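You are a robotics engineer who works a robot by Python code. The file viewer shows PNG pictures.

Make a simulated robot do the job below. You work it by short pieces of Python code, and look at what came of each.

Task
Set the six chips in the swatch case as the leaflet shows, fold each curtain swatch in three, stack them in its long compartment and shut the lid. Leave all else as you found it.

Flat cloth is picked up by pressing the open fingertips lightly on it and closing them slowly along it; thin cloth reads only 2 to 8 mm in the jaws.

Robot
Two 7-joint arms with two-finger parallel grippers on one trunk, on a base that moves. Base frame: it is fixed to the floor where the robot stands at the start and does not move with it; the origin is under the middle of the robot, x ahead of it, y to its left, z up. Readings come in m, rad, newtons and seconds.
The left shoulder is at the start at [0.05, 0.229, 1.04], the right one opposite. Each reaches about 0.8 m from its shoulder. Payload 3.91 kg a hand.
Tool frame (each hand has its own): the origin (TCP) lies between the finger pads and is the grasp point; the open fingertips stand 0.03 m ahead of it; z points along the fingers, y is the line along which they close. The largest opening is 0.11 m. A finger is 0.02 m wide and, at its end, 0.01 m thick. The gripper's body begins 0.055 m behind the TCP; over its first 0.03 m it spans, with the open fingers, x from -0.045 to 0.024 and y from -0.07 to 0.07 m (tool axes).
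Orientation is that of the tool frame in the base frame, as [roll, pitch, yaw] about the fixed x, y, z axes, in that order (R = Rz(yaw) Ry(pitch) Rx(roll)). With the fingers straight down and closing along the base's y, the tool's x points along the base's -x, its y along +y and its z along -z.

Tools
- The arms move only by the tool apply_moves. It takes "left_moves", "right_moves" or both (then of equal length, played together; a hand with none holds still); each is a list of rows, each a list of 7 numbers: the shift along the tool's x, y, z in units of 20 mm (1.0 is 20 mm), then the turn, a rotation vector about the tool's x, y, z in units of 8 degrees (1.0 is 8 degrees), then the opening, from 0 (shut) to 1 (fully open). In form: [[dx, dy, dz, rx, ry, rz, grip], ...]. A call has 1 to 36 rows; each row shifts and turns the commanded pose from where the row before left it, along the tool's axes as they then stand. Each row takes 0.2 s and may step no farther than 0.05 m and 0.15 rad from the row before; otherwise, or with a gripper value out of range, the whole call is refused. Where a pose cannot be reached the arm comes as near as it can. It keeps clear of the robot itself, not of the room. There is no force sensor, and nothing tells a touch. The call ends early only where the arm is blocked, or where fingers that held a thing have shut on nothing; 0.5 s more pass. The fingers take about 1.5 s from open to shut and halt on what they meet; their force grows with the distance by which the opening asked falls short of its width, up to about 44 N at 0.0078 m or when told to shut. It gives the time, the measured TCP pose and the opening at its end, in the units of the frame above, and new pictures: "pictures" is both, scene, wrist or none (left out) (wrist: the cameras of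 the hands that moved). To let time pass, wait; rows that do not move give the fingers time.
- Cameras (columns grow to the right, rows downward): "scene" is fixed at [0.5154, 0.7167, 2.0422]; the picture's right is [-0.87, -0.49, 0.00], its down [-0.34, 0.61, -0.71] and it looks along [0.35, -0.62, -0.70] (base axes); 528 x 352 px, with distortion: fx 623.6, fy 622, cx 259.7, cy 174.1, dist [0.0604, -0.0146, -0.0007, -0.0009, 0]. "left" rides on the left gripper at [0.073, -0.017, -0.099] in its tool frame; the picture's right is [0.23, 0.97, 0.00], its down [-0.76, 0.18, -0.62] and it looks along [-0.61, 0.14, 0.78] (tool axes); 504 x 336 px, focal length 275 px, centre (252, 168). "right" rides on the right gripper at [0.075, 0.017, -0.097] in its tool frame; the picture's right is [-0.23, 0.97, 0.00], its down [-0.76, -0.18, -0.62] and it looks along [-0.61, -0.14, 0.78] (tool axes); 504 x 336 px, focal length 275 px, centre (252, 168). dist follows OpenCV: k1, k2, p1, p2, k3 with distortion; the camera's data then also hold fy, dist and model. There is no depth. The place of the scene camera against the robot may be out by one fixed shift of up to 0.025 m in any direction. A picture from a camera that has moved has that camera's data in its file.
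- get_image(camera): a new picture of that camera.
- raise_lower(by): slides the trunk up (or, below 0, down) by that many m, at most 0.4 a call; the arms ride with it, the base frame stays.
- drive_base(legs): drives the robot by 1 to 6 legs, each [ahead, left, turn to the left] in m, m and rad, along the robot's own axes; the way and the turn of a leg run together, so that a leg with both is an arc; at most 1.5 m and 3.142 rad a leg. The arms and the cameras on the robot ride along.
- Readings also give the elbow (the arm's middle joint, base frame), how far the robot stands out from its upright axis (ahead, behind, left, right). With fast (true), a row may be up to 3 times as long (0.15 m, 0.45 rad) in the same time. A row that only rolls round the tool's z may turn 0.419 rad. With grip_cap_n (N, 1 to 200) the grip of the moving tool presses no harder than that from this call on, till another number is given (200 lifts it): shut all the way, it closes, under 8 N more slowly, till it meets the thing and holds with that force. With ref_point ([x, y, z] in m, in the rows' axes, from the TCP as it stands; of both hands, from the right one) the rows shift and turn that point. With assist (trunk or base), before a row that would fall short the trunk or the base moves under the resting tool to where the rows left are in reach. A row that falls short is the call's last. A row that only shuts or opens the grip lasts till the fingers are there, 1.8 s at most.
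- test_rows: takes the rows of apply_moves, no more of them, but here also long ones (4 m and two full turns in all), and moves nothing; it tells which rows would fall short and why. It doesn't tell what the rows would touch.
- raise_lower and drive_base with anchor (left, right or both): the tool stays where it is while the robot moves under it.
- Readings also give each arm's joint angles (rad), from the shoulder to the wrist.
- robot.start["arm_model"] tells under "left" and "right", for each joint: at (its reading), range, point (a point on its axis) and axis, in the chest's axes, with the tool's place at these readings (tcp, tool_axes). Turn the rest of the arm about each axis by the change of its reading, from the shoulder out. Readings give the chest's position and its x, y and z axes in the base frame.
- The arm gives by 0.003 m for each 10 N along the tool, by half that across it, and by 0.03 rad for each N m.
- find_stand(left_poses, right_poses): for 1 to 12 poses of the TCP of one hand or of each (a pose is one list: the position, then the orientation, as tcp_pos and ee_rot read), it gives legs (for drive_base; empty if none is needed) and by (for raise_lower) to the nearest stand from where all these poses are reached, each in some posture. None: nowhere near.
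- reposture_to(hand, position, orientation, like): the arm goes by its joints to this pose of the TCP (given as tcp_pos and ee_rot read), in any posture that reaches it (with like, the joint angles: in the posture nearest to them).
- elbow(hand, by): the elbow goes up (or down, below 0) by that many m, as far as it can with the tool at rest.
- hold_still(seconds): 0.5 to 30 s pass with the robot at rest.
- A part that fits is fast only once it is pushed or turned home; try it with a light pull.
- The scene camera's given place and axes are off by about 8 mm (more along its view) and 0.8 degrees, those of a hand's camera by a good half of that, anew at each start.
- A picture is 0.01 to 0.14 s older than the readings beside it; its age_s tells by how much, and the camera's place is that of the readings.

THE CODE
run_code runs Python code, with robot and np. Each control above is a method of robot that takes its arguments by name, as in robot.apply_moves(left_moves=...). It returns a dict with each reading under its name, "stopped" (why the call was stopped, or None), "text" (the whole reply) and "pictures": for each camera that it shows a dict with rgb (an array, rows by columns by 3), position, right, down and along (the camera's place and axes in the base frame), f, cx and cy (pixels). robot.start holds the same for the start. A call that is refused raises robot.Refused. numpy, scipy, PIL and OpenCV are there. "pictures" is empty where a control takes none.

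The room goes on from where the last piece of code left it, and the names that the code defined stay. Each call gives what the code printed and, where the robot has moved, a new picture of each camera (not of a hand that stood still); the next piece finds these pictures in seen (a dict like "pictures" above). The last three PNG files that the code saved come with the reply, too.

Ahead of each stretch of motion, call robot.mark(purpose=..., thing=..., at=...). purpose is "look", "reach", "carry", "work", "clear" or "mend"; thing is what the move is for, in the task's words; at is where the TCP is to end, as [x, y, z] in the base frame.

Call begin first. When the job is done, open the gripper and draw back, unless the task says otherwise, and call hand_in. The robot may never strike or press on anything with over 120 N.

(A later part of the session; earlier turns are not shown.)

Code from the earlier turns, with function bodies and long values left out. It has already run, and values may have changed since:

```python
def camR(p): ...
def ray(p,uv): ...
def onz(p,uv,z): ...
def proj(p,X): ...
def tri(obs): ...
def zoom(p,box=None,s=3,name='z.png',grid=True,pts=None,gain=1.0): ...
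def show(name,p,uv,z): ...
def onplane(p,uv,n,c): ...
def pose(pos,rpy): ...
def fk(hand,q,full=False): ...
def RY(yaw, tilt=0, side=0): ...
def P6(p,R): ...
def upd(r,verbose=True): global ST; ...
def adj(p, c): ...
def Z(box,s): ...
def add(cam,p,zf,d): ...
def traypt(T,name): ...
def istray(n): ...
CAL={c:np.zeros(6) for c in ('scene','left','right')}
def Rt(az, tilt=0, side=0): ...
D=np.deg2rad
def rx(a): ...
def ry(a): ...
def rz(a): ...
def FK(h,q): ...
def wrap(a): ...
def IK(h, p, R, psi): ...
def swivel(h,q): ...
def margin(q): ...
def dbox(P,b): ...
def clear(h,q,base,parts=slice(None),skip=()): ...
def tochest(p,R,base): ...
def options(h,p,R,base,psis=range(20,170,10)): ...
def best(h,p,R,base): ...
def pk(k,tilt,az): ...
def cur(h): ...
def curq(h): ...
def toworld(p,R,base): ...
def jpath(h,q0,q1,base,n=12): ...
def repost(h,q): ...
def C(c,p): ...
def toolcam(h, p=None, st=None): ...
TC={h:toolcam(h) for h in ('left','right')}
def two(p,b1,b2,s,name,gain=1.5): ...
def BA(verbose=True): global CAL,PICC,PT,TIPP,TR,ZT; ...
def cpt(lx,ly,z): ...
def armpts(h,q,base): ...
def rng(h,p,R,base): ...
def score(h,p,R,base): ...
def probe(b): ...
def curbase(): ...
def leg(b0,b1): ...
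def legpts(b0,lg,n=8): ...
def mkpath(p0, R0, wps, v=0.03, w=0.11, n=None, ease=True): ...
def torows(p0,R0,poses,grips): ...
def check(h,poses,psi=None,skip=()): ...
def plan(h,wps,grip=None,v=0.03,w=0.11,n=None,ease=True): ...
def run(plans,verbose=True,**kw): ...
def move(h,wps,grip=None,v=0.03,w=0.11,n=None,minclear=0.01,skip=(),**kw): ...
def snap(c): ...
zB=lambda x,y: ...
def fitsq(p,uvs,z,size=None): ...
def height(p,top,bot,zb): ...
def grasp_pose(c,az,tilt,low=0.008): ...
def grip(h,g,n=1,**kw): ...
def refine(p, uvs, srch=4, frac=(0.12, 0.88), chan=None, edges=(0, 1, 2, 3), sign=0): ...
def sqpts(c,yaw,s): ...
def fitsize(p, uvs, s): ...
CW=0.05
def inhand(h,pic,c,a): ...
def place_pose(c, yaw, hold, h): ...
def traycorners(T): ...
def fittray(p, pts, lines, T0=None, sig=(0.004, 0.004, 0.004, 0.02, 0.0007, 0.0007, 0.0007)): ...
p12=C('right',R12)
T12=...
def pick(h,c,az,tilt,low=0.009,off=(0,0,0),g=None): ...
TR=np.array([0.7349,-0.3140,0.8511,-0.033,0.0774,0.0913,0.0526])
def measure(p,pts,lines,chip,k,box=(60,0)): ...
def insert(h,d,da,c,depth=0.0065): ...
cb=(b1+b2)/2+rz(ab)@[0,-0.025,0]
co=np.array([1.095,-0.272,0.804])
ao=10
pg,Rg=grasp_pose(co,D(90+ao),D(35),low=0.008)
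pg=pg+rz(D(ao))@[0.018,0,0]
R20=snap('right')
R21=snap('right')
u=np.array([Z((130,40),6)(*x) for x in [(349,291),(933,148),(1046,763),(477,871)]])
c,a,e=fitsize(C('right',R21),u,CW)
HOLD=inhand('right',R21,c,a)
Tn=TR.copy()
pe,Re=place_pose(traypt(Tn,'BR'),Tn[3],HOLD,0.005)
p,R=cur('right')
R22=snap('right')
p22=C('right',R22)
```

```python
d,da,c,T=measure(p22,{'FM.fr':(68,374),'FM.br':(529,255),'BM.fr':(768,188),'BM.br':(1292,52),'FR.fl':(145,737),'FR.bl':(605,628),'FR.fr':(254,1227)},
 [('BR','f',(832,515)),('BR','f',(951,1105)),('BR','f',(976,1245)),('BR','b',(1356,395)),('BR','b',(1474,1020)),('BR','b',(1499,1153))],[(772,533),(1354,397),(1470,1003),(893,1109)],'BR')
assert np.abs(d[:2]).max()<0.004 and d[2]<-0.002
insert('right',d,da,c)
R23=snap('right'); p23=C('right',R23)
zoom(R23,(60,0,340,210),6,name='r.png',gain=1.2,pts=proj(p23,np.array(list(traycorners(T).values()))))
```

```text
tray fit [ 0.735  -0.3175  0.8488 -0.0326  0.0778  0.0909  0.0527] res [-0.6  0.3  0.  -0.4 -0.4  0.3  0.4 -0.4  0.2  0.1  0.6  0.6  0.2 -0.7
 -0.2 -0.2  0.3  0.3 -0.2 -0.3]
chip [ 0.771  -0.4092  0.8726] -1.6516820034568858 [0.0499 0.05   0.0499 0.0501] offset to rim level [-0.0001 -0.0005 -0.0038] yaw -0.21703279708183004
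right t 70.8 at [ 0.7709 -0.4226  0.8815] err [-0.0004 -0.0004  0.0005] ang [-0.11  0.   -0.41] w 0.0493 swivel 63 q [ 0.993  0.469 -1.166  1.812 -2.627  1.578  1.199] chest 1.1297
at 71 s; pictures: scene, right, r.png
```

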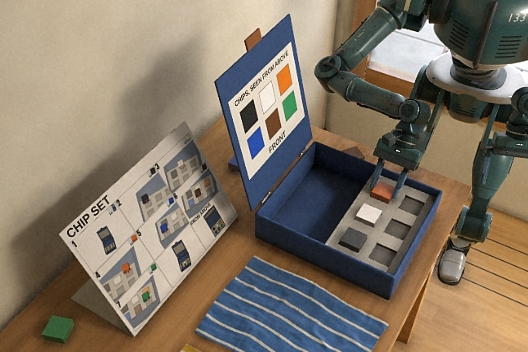

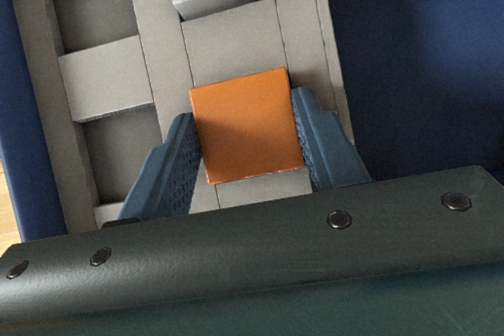

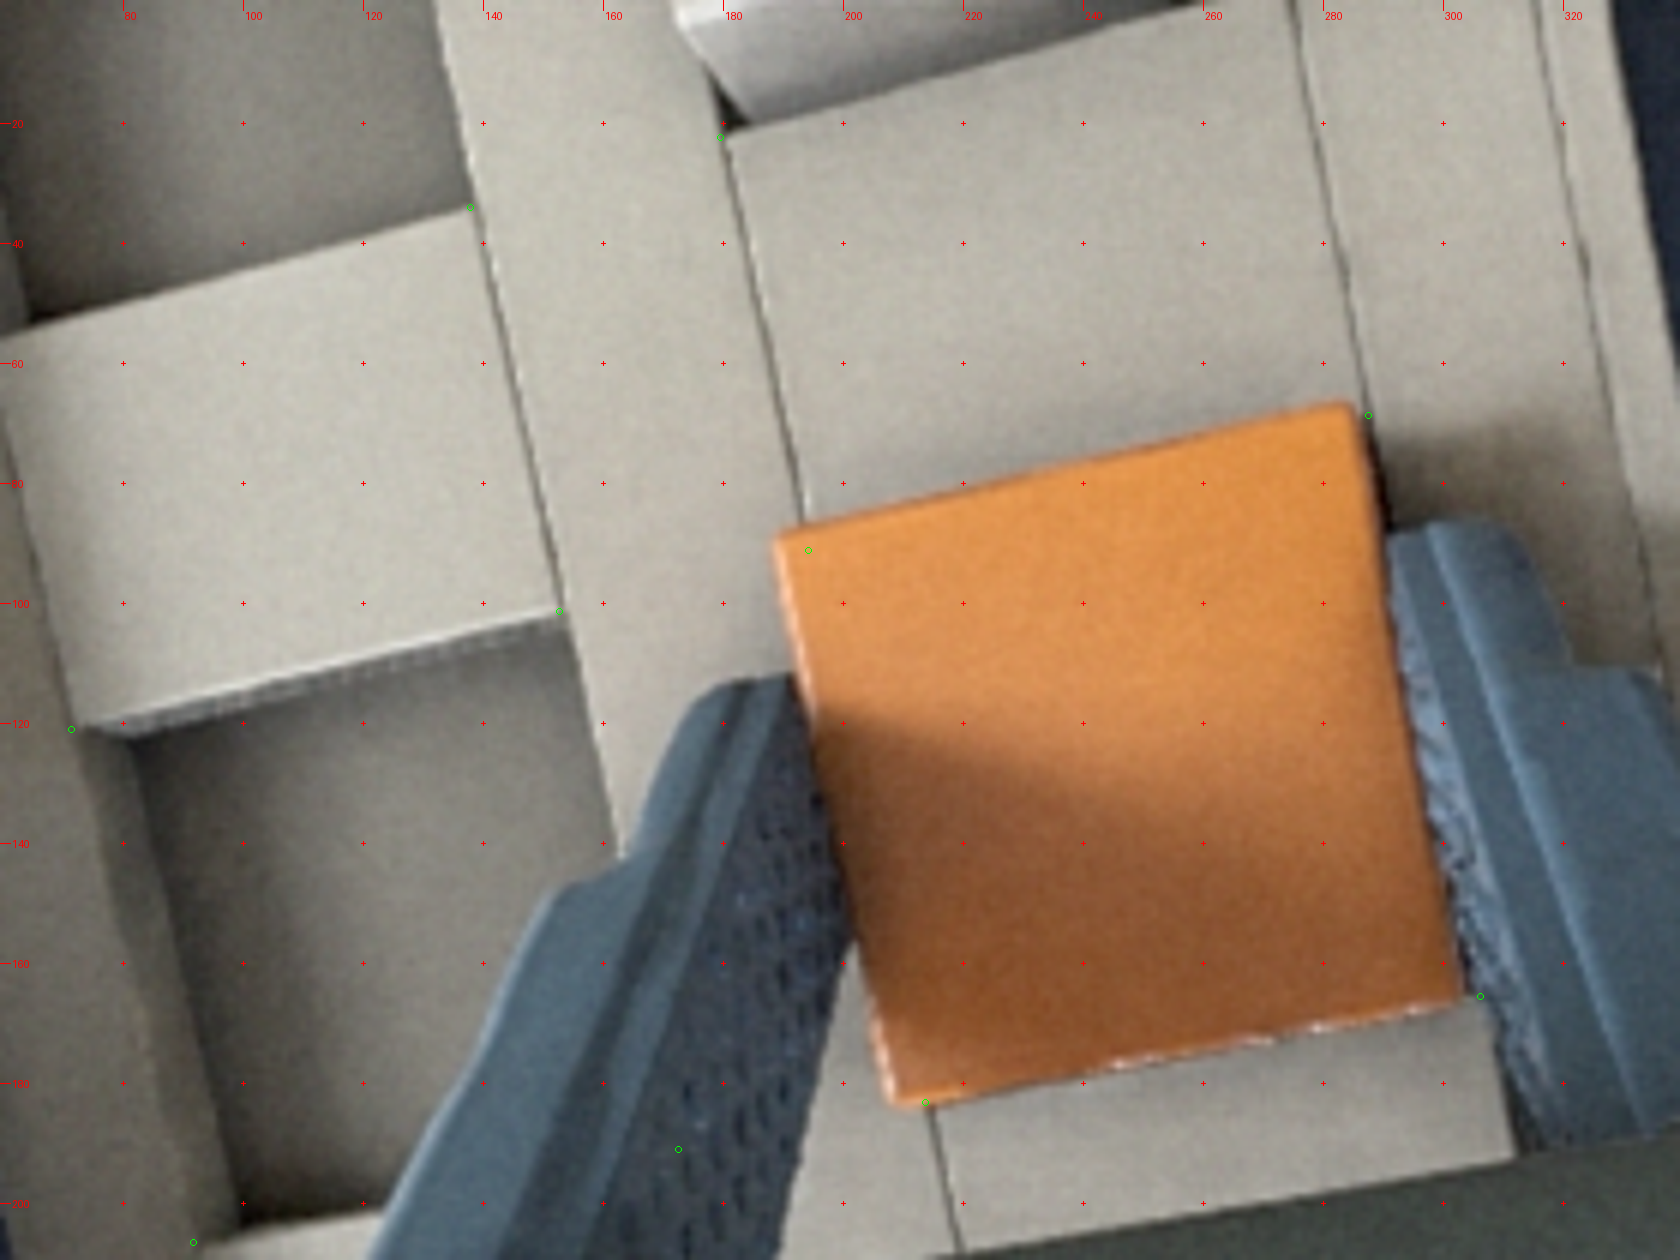

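```python
tc=adj(TC['right'],CAL['right'])
for uv in [(951,250),(975,242),(1005,241),(1030,262),(1056,310),(1075,313),(1104,314),(1150,380),(1200,440),(1255,515)]:
    print(uv,onplane(tc,np.array(uv)/3-.5,[1,0,0],0.01)-[0,0.0375,0])
z=Z((60,0),6)
for uv in [(0,1085),(62,1258)]:
    X=onz(p23,z(*uv),T[2]); print('front wall inner, tray frame',rz(T[3]).T@(X-T[:3]))
for uv in [(1608,0),(1680,430)]:
    X=onz(p23,z(*uv),T[2]); print('tray back edge',rz(T[3]).T@(X-T[:3]))
for uv in [(42,388),(1294,58)]:
    X=onz(p12,z(*uv),T12[2]); print('left wall inner',rz(T12[3]).T@(X-T12[:3]))
```

```text
(951, 250) [0.01   0.0005 0.0296]
(975, 242) [0.01   0.0045 0.0305]
(1005, 241) [0.01   0.0088 0.0284]
(1030, 262) [0.01   0.0102 0.0192]
(1056, 310) [0.01   0.0094 0.0035]
(1075, 313) [0.01   0.0114 0.0016]
(1104, 314) [ 0.01    0.0145 -0.0002]
(1150, 380) [ 0.01    0.0141 -0.0169]
(1200, 440) [ 0.01    0.0145 -0.0291]
(1255, 515) [ 0.01    0.0143 -0.0412]
front wall inner, tray frame [-0.0823 -0.0977  0.    ]
front wall inner, tray frame [-0.0801 -0.1163  0.    ]
tray back edge [ 0.0916 -0.0353  0.    ]
tray back edge [ 0.0911 -0.0721  0.    ]
left wall inner [-0.065   0.1499  0.    ]
left wall inner [0.065 0.15  0.   ]
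at 71 s; pictures: none, as the robot has not moved
```

```python
robot.mark(purpose='clear',thing='orange chip',at=[0.775,-0.43,0.93])
grip('right',0.6)
pg,Rg=grasp_pose(cb,D(91.3),D(40),low=0.008)
robot.mark(purpose='reach',thing='blue chip',at=[float(x) for x in pg])
p,R=cur('right')
move('right',[(p+[0.003,-0.008,0.045],R),((0.85,-0.48,0.945),Rt(D(90),D(35))),((0.97,-0.55,0.93),Rt(D(90),D(35))),((1.10,-0.555,0.915),Rt(D(91),D(37))),((1.172,-0.48,0.895),Rg),(pg+[0,-0.005,0.05],Rg)],grip=0.7,v=0.04)
R24=snap('right'); zoom(R24,name='r.png',gain=1.2)
```

```text
right t 71.6 at [ 0.771  -0.4226  0.8815] err [0.0001 0.     0.    ] ang [0.12 0.09 0.07] w 0.0662 swivel 63 q [ 0.993  0.469 -1.166  1.812 -2.627  1.578  1.199] chest 1.1297
right rows 18 swivel 63 clear (0.042, 'lid', 9) margin 0.06
right t 75.7 at [ 1.1796 -0.3895  0.8732] err [-0.0004 -0.0001  0.0008] ang [-0.   -0.25  0.17] w 0.076 swivel 88 q [ 0.754  1.302 -0.911  1.496 -1.915  0.735  0.239] chest 1.1302
at 76 s; pictures: scene, right, r.png
```

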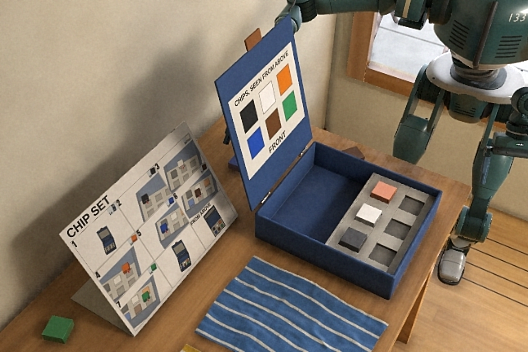

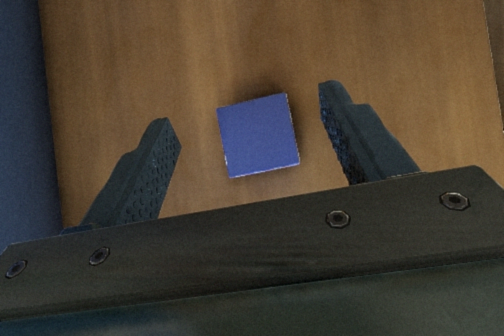

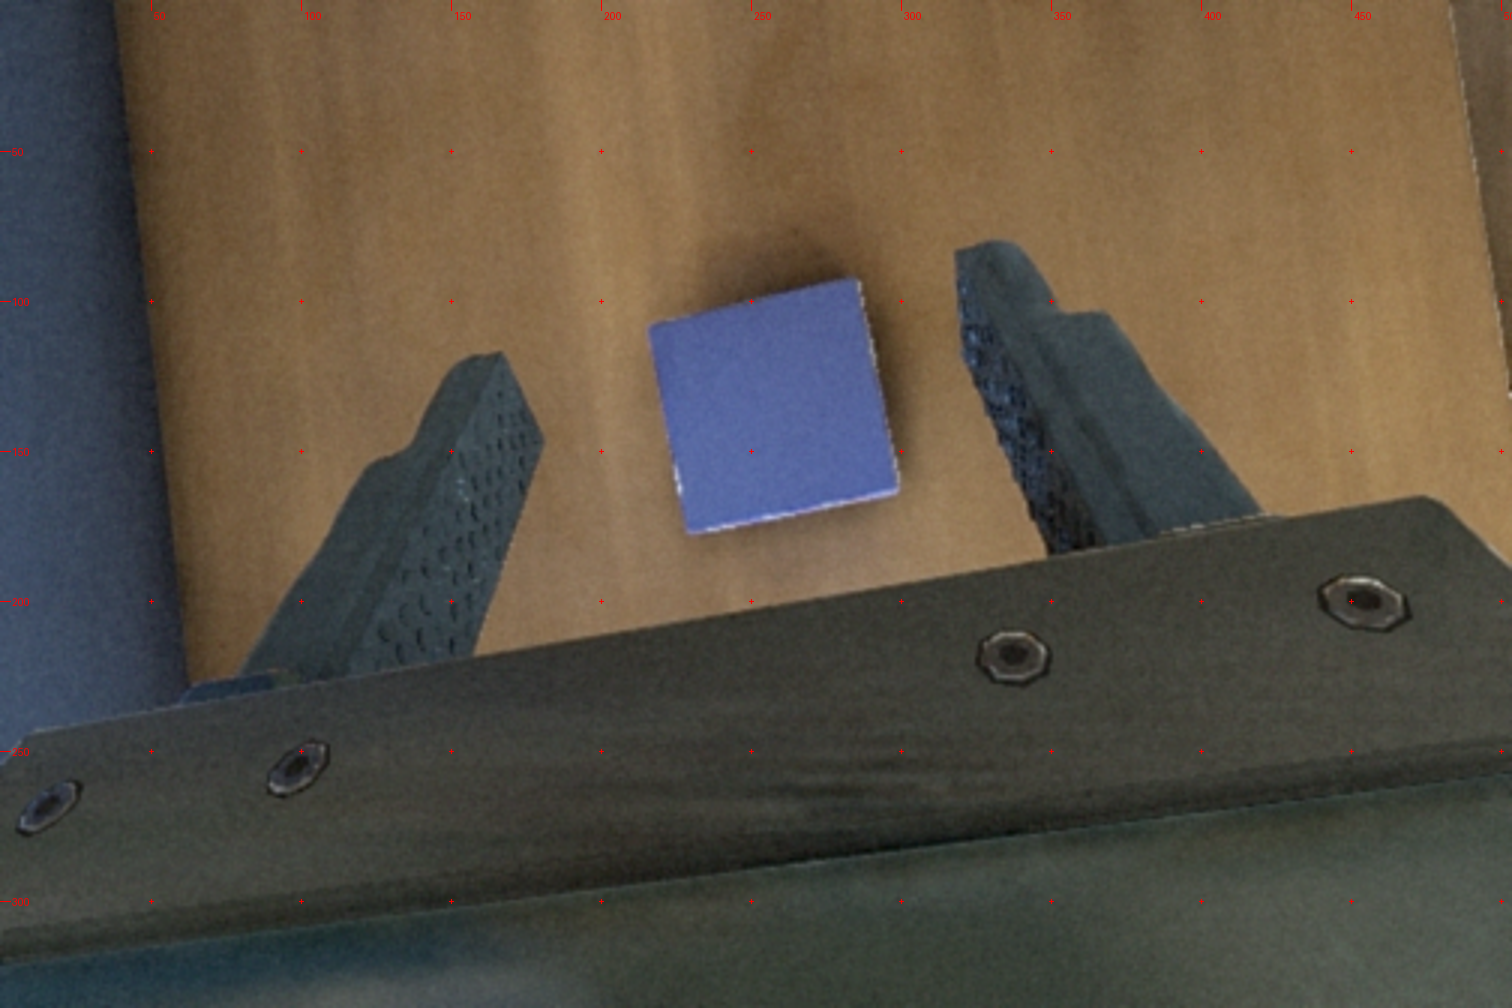

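```python
u=refine(R24,np.array([(648,326),(860,276),(902,493),(687,536)])/3-.5,chan=(-1,0,1),sign=-1,srch=3)
c,a,e=fitsize(C('right',R24),u,CW); print(c,a,e)
R25=pick('right',c,D(90+a),D(40),low=0.0085); zoom(R25,(130,40,370,220),6,name='r.png',gain=1.2)
```

```text
[ 1.1789 -0.3729  0.8032] 2.03042036068339 [0.0494 0.0502 0.0501 0.0503]
right rows 5 swivel 88 clear (0.05, 'table', 4) margin 0.92
right t 77.2 at [ 1.1795 -0.3855  0.8224] err [0.0001 0.0003 0.0004] ang [-0.19  0.28 -0.11] w 0.076 swivel 90 q [ 0.696  1.229 -0.937  1.396 -1.92   0.635  0.194] chest 1.1302
right t 79.1 at [ 1.1797 -0.3856  0.8222] err [ 0.0002 -0.0001 -0.0002] ang [ 0.06 -0.04 -0.04] w 0.0493 swivel 90 q [ 0.695  1.229 -0.937  1.396 -1.923  0.634  0.195] chest 1.1302
at 79 s; pictures: scene, right, r.png
```

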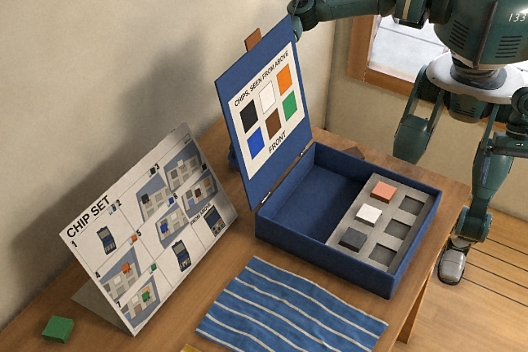

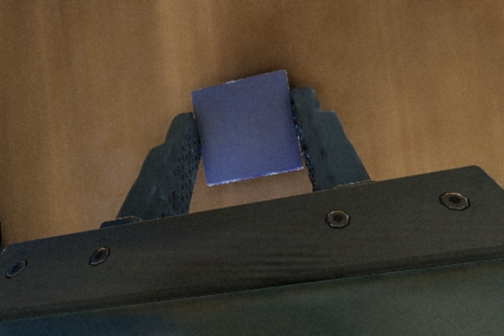

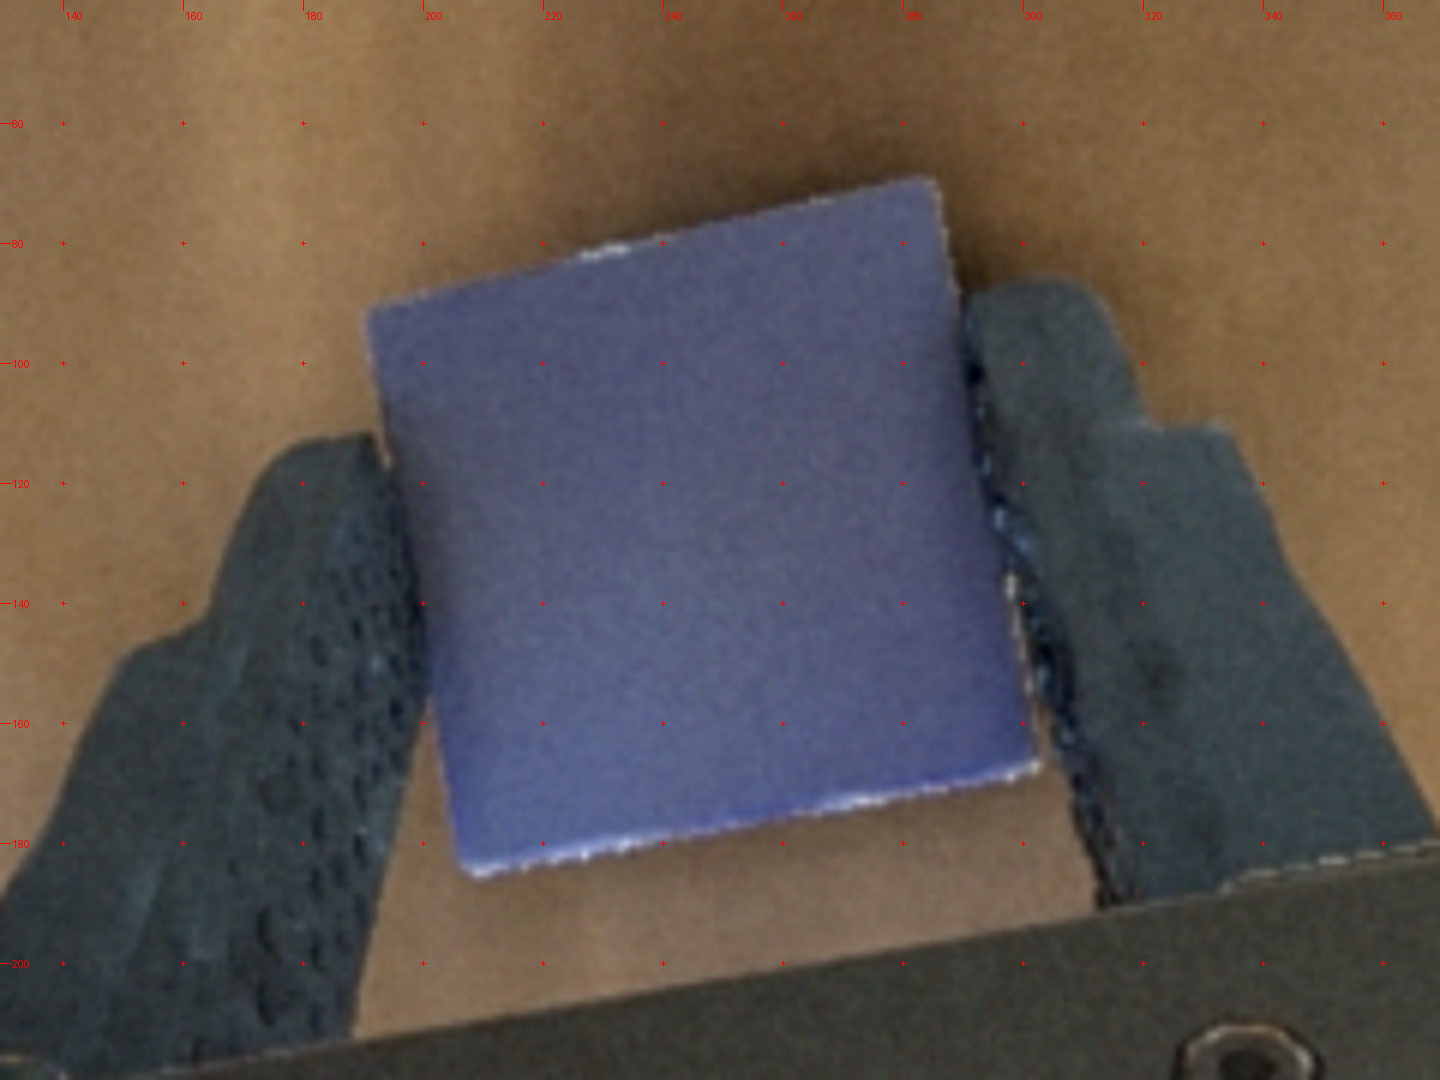

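```python
u=np.array([Z((130,40),6)(*x) for x in [(364,311),(937,173),(1043,768),(462,881)]])
c,a,e=fitsize(C('right',R25),u,CW); HOLD=inhand('right',R25,c,a); print(c,a,e,HOLD[0])
Tn=TR.copy(); Tn[1]=-0.3140; Tn[2]=0.8505; Tn[3]=-0.032
pe,Re=place_pose(traypt(Tn,'FL')+rz(Tn[3])@[0,-0.014,0],Tn[3],HOLD,0.007)
p,R=cur('right')
wps=[(p+[0,-0.015,0.04],R),((1.17,-0.50,0.895),Rt(D(91),D(38))),((1.09,-0.565,0.91),Rt(D(90),D(34))),((0.95,-0.55,0.93),Rt(D(89),D(34))),((0.79,-0.43,0.955),Rt(D(88),D(37))),((0.705,-0.30,0.935),Re),(pe+[0,-0.008,0.012],Re),(pe,Re)]
pl=plan('right',wps,v=0.04); print(robot.test_rows(right_moves=torows(p,R,*pl))['text']); check('right',pl[0]); check('right',pl[0],psi=D(60))
```

```text
[ 1.1786 -0.3721  0.8038] 1.615856472041526 [0.0502 0.0498 0.05   0.0501] [-0.0015 -0.0006  0.0228]
every row is in reach
right rows 23 swivel 90 clear (0.038, 'case', 22) margin 0.04
right rows 23 swivel 60 clear (0.038, 'case', 22) margin 0.06
at 79 s; pictures: scene
```

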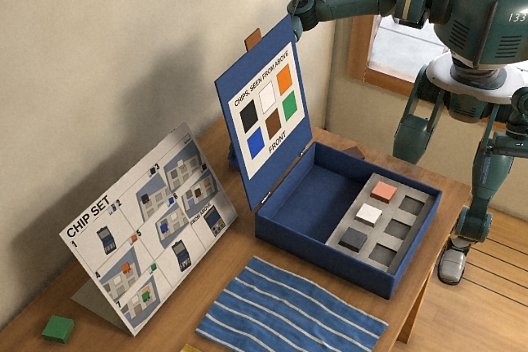

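```python
robot.mark(purpose='carry',thing='blue chip',at=[float(x) for x in pe+[0,0.014,-0.014]])
run({'right':pl})
R26=snap('right'); p26=C('right',R26)
zoom(R26,(130,0,410,210),6,name='r.png',gain=1.2,pts=proj(p26,np.array(list(traycorners(Tn).values()))))
```

```text
right t 84.2 at [ 0.6989 -0.2499  0.8948] err [-0.0001 -0.0009 -0.0011] ang [-0.06 -0.22  0.29] w 0.0493 swivel 69 q [ 1.29   0.003 -1.278  0.782 -2.515  1.11   0.937] chest 1.1294
at 84 s; pictures: scene, right, r.png
```

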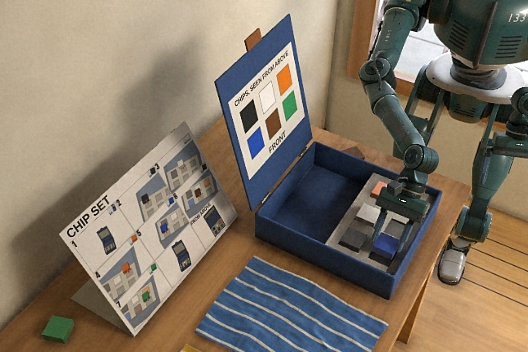

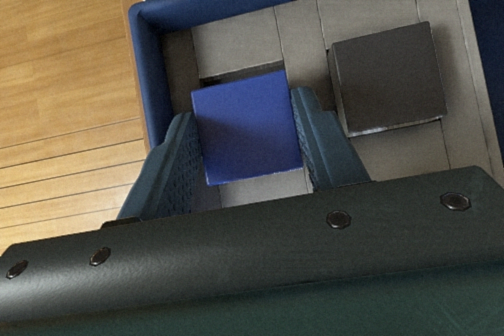

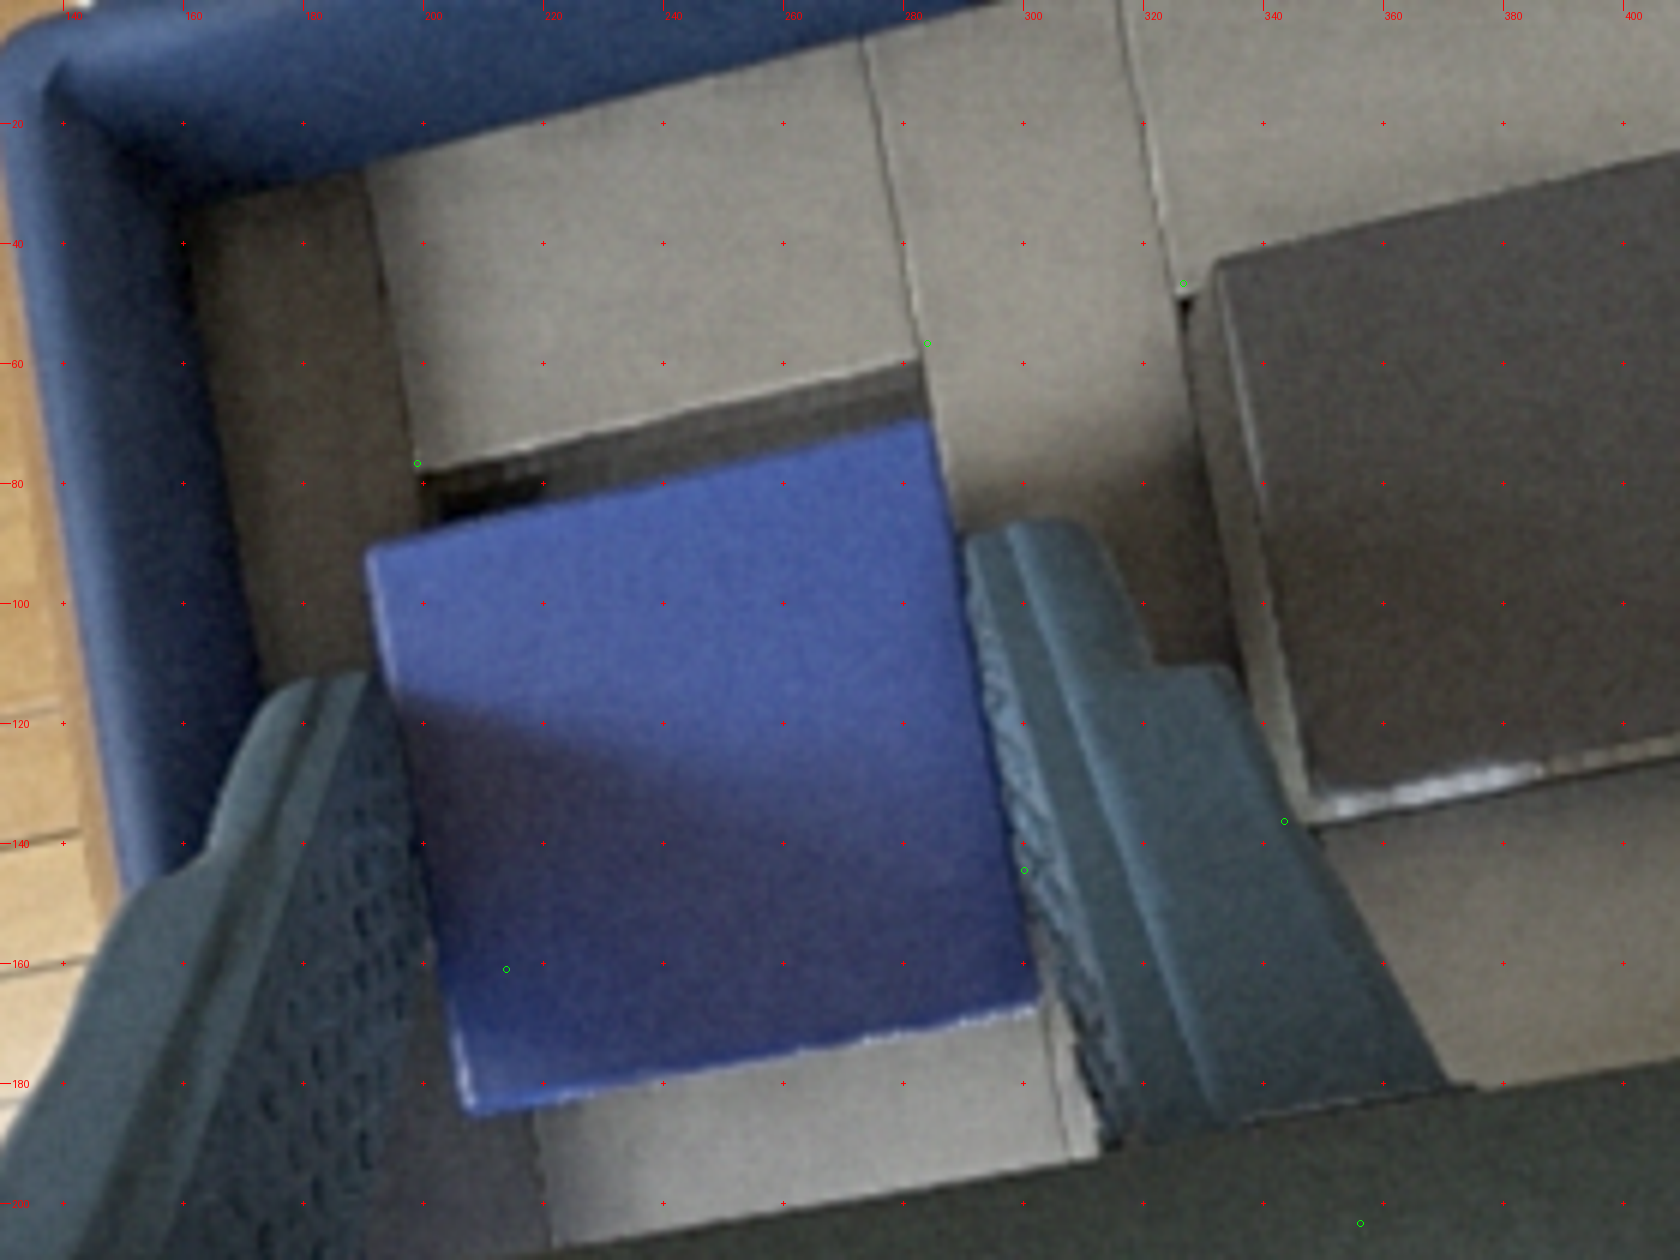

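```python
d,da,c,T=measure(p26,{'FL.fl':(418,473),'FL.bl':(921,352),'BL.fl':(1177,297)},
 [('FL','f',(367,172)),('FL','f',(532,1115)),('FL','f',(553,1245)),('FL','b',(863,38)),('FL','b',(1043,1025)),('FL','b',(1066,1155)),('BL','f',(1117,5))],[(364,552),(936,414),(1043,1009),(463,1120)],'FL',box=(130,0))
assert abs(d[0])<0.004 and 0.009<d[1]<0.019 and d[2]<-0.003
def insert(h,d,da,c,depth=0.0065):
    p,R=cur(h); Rn=rz(da)@R; p1=c+rz(da)@(p-c)+d*[1,1,0]; dz=d[2]
    pre=[((p+p1)/2,Rn),(p1,Rn)] if np.linalg.norm(d[:2])>0.004 else []
    ps=pre+[(p1+[0,0,min(0,dz*0.3)],Rn),(p1+[0,0,dz],Rn),(p1+[0,0,dz-depth*0.6],Rn),(p1+[0,0,dz-depth],Rn)]
    return run({h:(ps,[0]*len(ps))})
insert('right',d,da,c)
R27=snap('right'); p27=C('right',R27)
zoom(R27,(130,0,410,210),6,name='r.png',gain=1.2,pts=proj(p27,np.array(list(traycorners(T).values()))))
```

```text
tray fit [ 0.7341 -0.314   0.8485 -0.0331  0.0774  0.0913  0.0525] res [ 0.1 -0.2 -0.   0.5 -0.5 -0.2 -0.1 -0.2  0.  -0.   0.1  0.2  0.4]
chip [ 0.6983 -0.2366  0.8759] -1.5372141768051442 [0.0502 0.0499 0.0499 0.05  ] offset to rim level [ 0.0002  0.015  -0.0075] yaw -0.3573124215352068
right t 85.6 at [ 0.6985 -0.2341  0.8806] err [-0.0005  0.0008 -0.0002] ang [ 0.    0.04 -0.24] w 0.0493 swivel 68 q [ 1.299 -0.084 -1.272  0.574 -2.499  1.011  0.874] chest 1.1294
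at 86 s; pictures: scene, right, r.png
```

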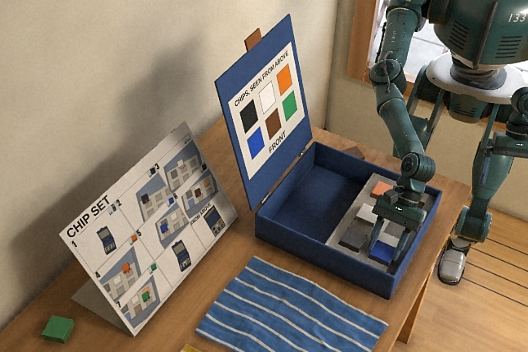

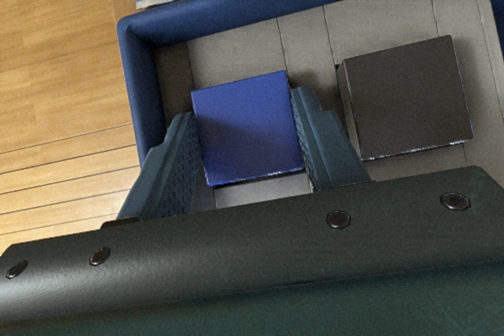

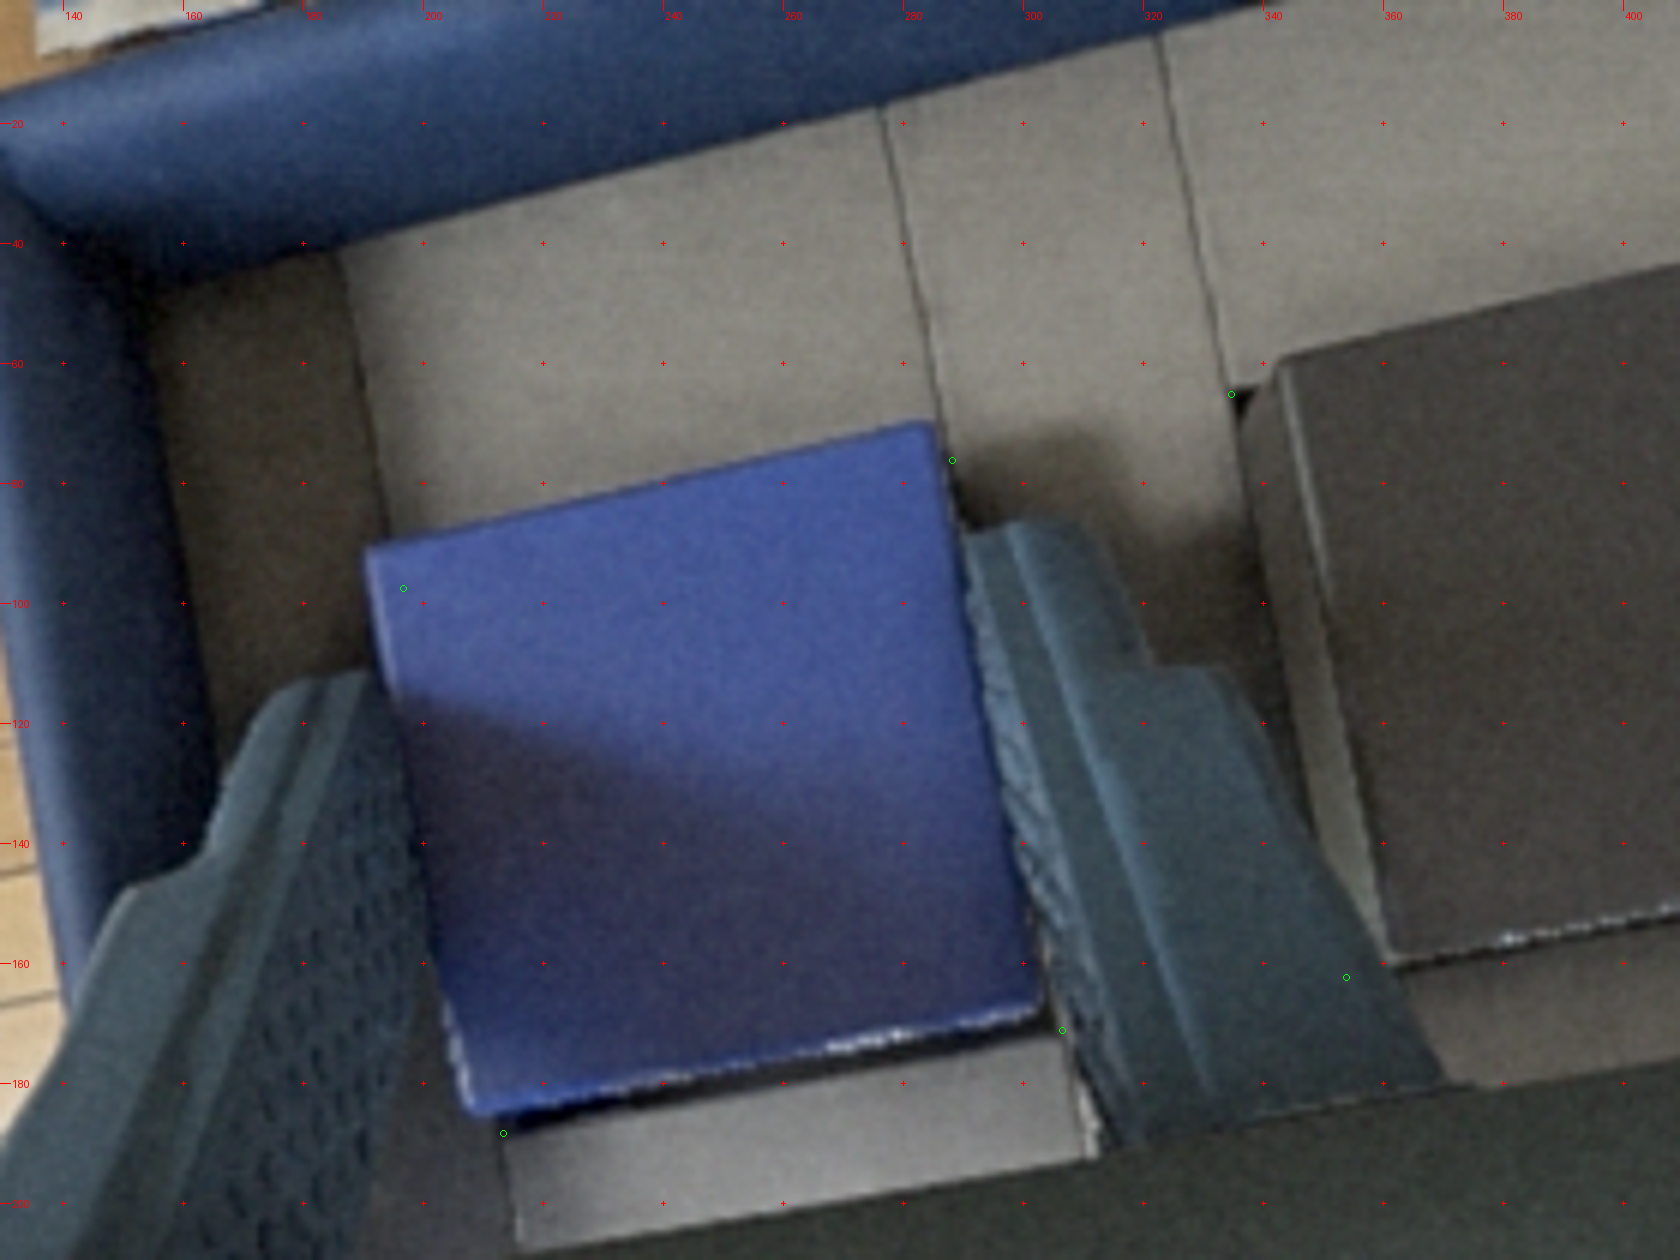

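```python
robot.mark(purpose='clear',thing='blue chip',at=[0.70,-0.245,0.93])
grip('right',0.53)
cbr=np.mean([PT['brown%d'%i] for i in (1,2,3,4)],0)+[0,-0.003,0]
pg,Rg=grasp_pose(cbr,D(143.6),D(30),low=0.008)
robot.mark(purpose='reach',thing='brown chip',at=[float(x) for x in pg])
p,R=cur('right')
wps=[(p+[0,-0.008,0.045],R),((0.76,-0.36,0.965),Rt(D(103),D(35))),((0.88,-0.51,0.95),Rt(D(130),D(30))),(pg+[0,0,0.065],Rg)]
poses,gs=plan('right',wps,grip=0.68,v=0.04); gs=[0.53]*4+list(np.linspace(0.53,0.68,len(poses)-4))
assert check('right',poses)>0.015
run({'right':(poses,gs)})
R28=snap('right'); zoom(R28,name='r.png',gain=1.2)
```

```text
right t 86.2 at [ 0.6983 -0.2341  0.8807] err [-0.0002  0.      0.0001] ang [ 0.06 -0.    0.06] w 0.0583 swivel 68 q [ 1.299 -0.086 -1.272  0.572 -2.498  1.009  0.874] chest 1.1294
right rows 14 swivel 68 clear (0.038, 'case', 0) margin 0.24
right t 89.4 at [ 0.9205 -0.5652  0.889 ] err [ 0.0004 -0.0007  0.    ] ang [ 0.19 -0.04 -0.01] w 0.0749 swivel 90 q [ 0.881  1.375 -1.126  2.276 -1.817  0.949 -0.007] chest 1.1294
at 89 s; pictures: scene, right, r.png
```

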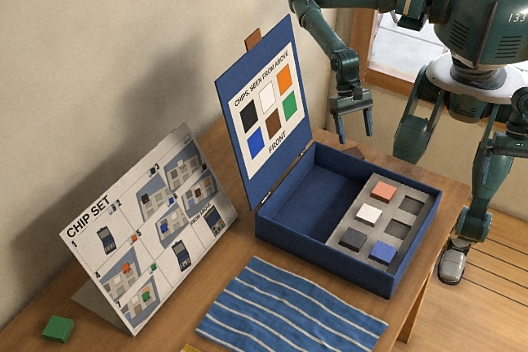

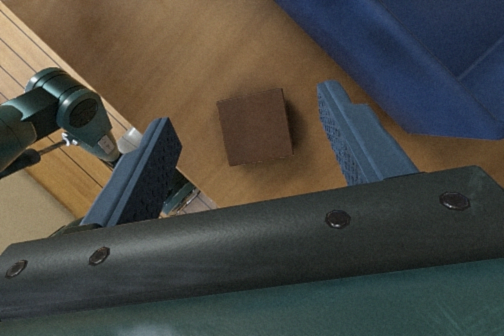

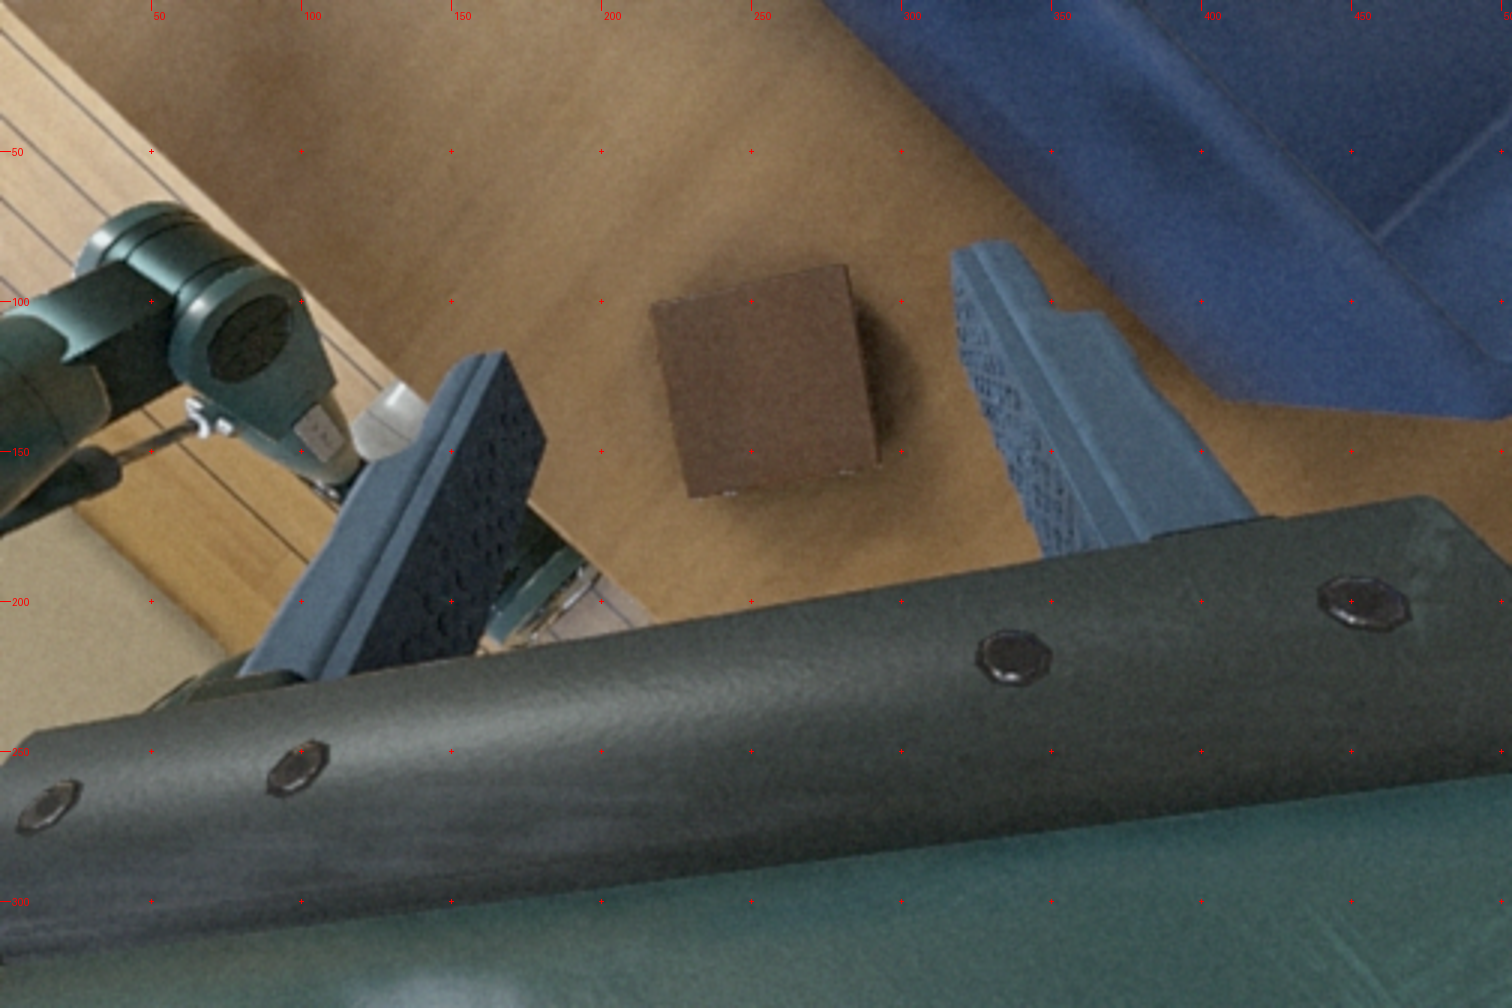

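```python
u=np.array([(650,305),(847,263),(881,468),(689,498)])/3-.5
c,a,e=fitsize(C('right',R28),u,CW); print(c,a,e)
az=D(143.6)+wrap(4*(D(a)-D(53.6)))/4; print(np.rad2deg(az))
R29=pick('right',c,az,D(30),low=0.0085); zoom(R29,(130,40,370,220),6,name='r.png',gain=1.3)
```

```text
[ 0.9117 -0.5607  0.7991] -37.74998620289652 [0.0498 0.0508 0.0498 0.0496]
142.25001379710346
right rows 5 swivel 90 clear (0.038, 'case', 4) margin 0.24
right t 90.8 at [ 0.9197 -0.5666  0.8211] err [ 0.0001  0.0002 -0.0004] ang [-0.02  0.26 -0.05] w 0.0749 swivel 92 q [ 0.745  1.314 -1.204  2.194 -2.007  0.81   0.037] chest 1.1294
right t 92.7 at [ 0.9196 -0.5667  0.8211] err [-0.0001 -0.0001  0.    ] ang [0. 0. 0.] w 0.049 swivel 92 q [ 0.745  1.314 -1.204  2.194 -2.009  0.81   0.038] chest 1.1294
at 93 s; pictures: scene, right, r.png
```

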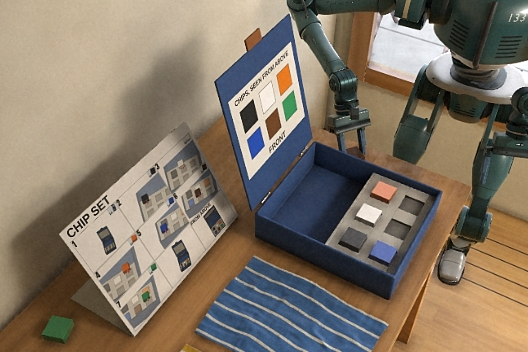

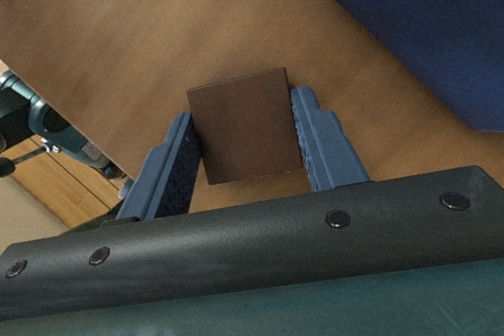

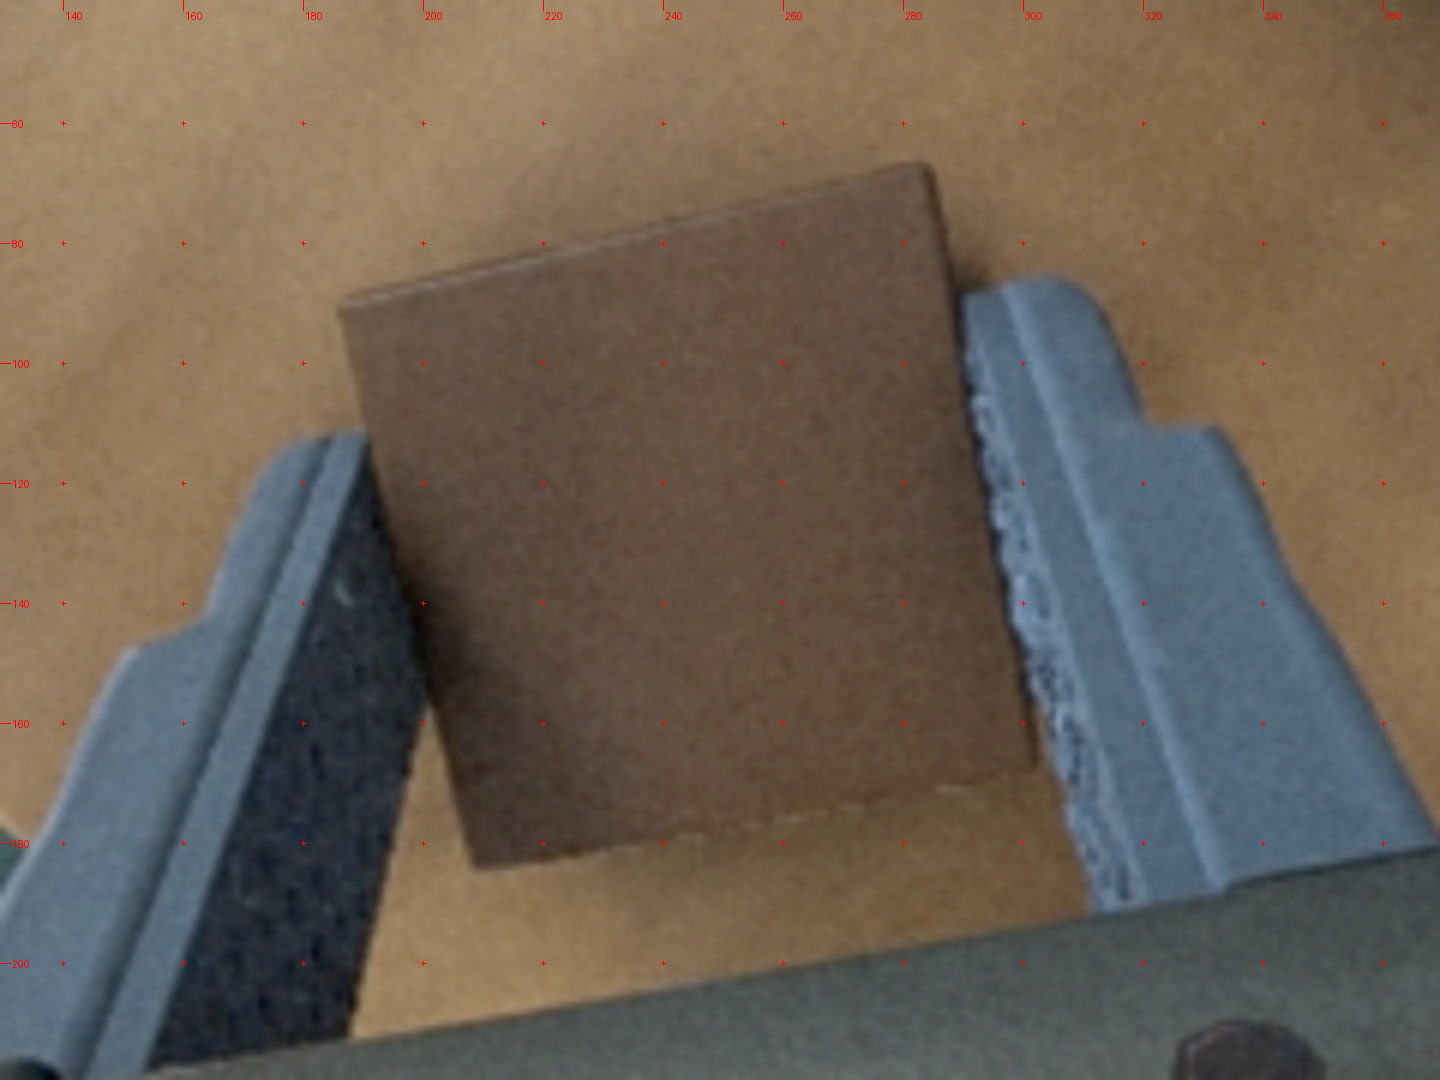

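```python
u=np.array([Z((130,40),6)(*x) for x in [(337,299),(930,158),(1039,768),(474,872)]])
c,a,e=fitsize(C('right',R29),u,CW); a=a+90 if a<0 else a; HOLD=inhand('right',R29,c,a); print(c,a,e,HOLD[0])
Tn=TR.copy(); Tn[0]=0.7345; Tn[1]=-0.3158; Tn[2]=0.8488; Tn[3]=-0.032
pe,Re=place_pose(traypt(Tn,'FM'),Tn[3],HOLD,0.006); print(pe,Re[:,2])
assert Re[1,2]>0.4
robot.mark(purpose='carry',thing='brown chip',at=[float(x) for x in pe-[0,0,0.012]])
p,R=cur('right')
move('right',[(p+[0,-0.004,0.07],R),((0.85,-0.51,0.945),Rt(D(124),D(30))),((0.72,-0.385,0.95),Rt(D(93),D(30))),(pe+[0.001,-0.004,0.018],Re),(pe,Re)],v=0.038)
R30=snap('right'); p30=C('right',R30)
zoom(R30,(130,0,410,210),6,name='r.png',gain=1.3,pts=proj(p30,np.array(list(traycorners(Tn).values()))))
```

```text
[ 0.9111 -0.5603  0.8012] 52.03699251637489 [0.0502 0.05   0.0497 0.05  ] [-0.0008 -0.0001  0.0226]
[ 0.6956 -0.3252  0.8947] [ 0.012   0.5028 -0.8643]
right rows 15 swivel 92 clear (0.044, 'case', 0) margin 0.2
right t 96.1 at [ 0.6951 -0.3255  0.8933] err [-0.0005 -0.0003 -0.0014] ang [-0.12 -0.15 -0.14] w 0.049 swivel 68 q [ 1.248  0.127 -1.262  1.145 -2.424  1.395  1.044] chest 1.129
at 96 s; pictures: scene, right, r.png
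```

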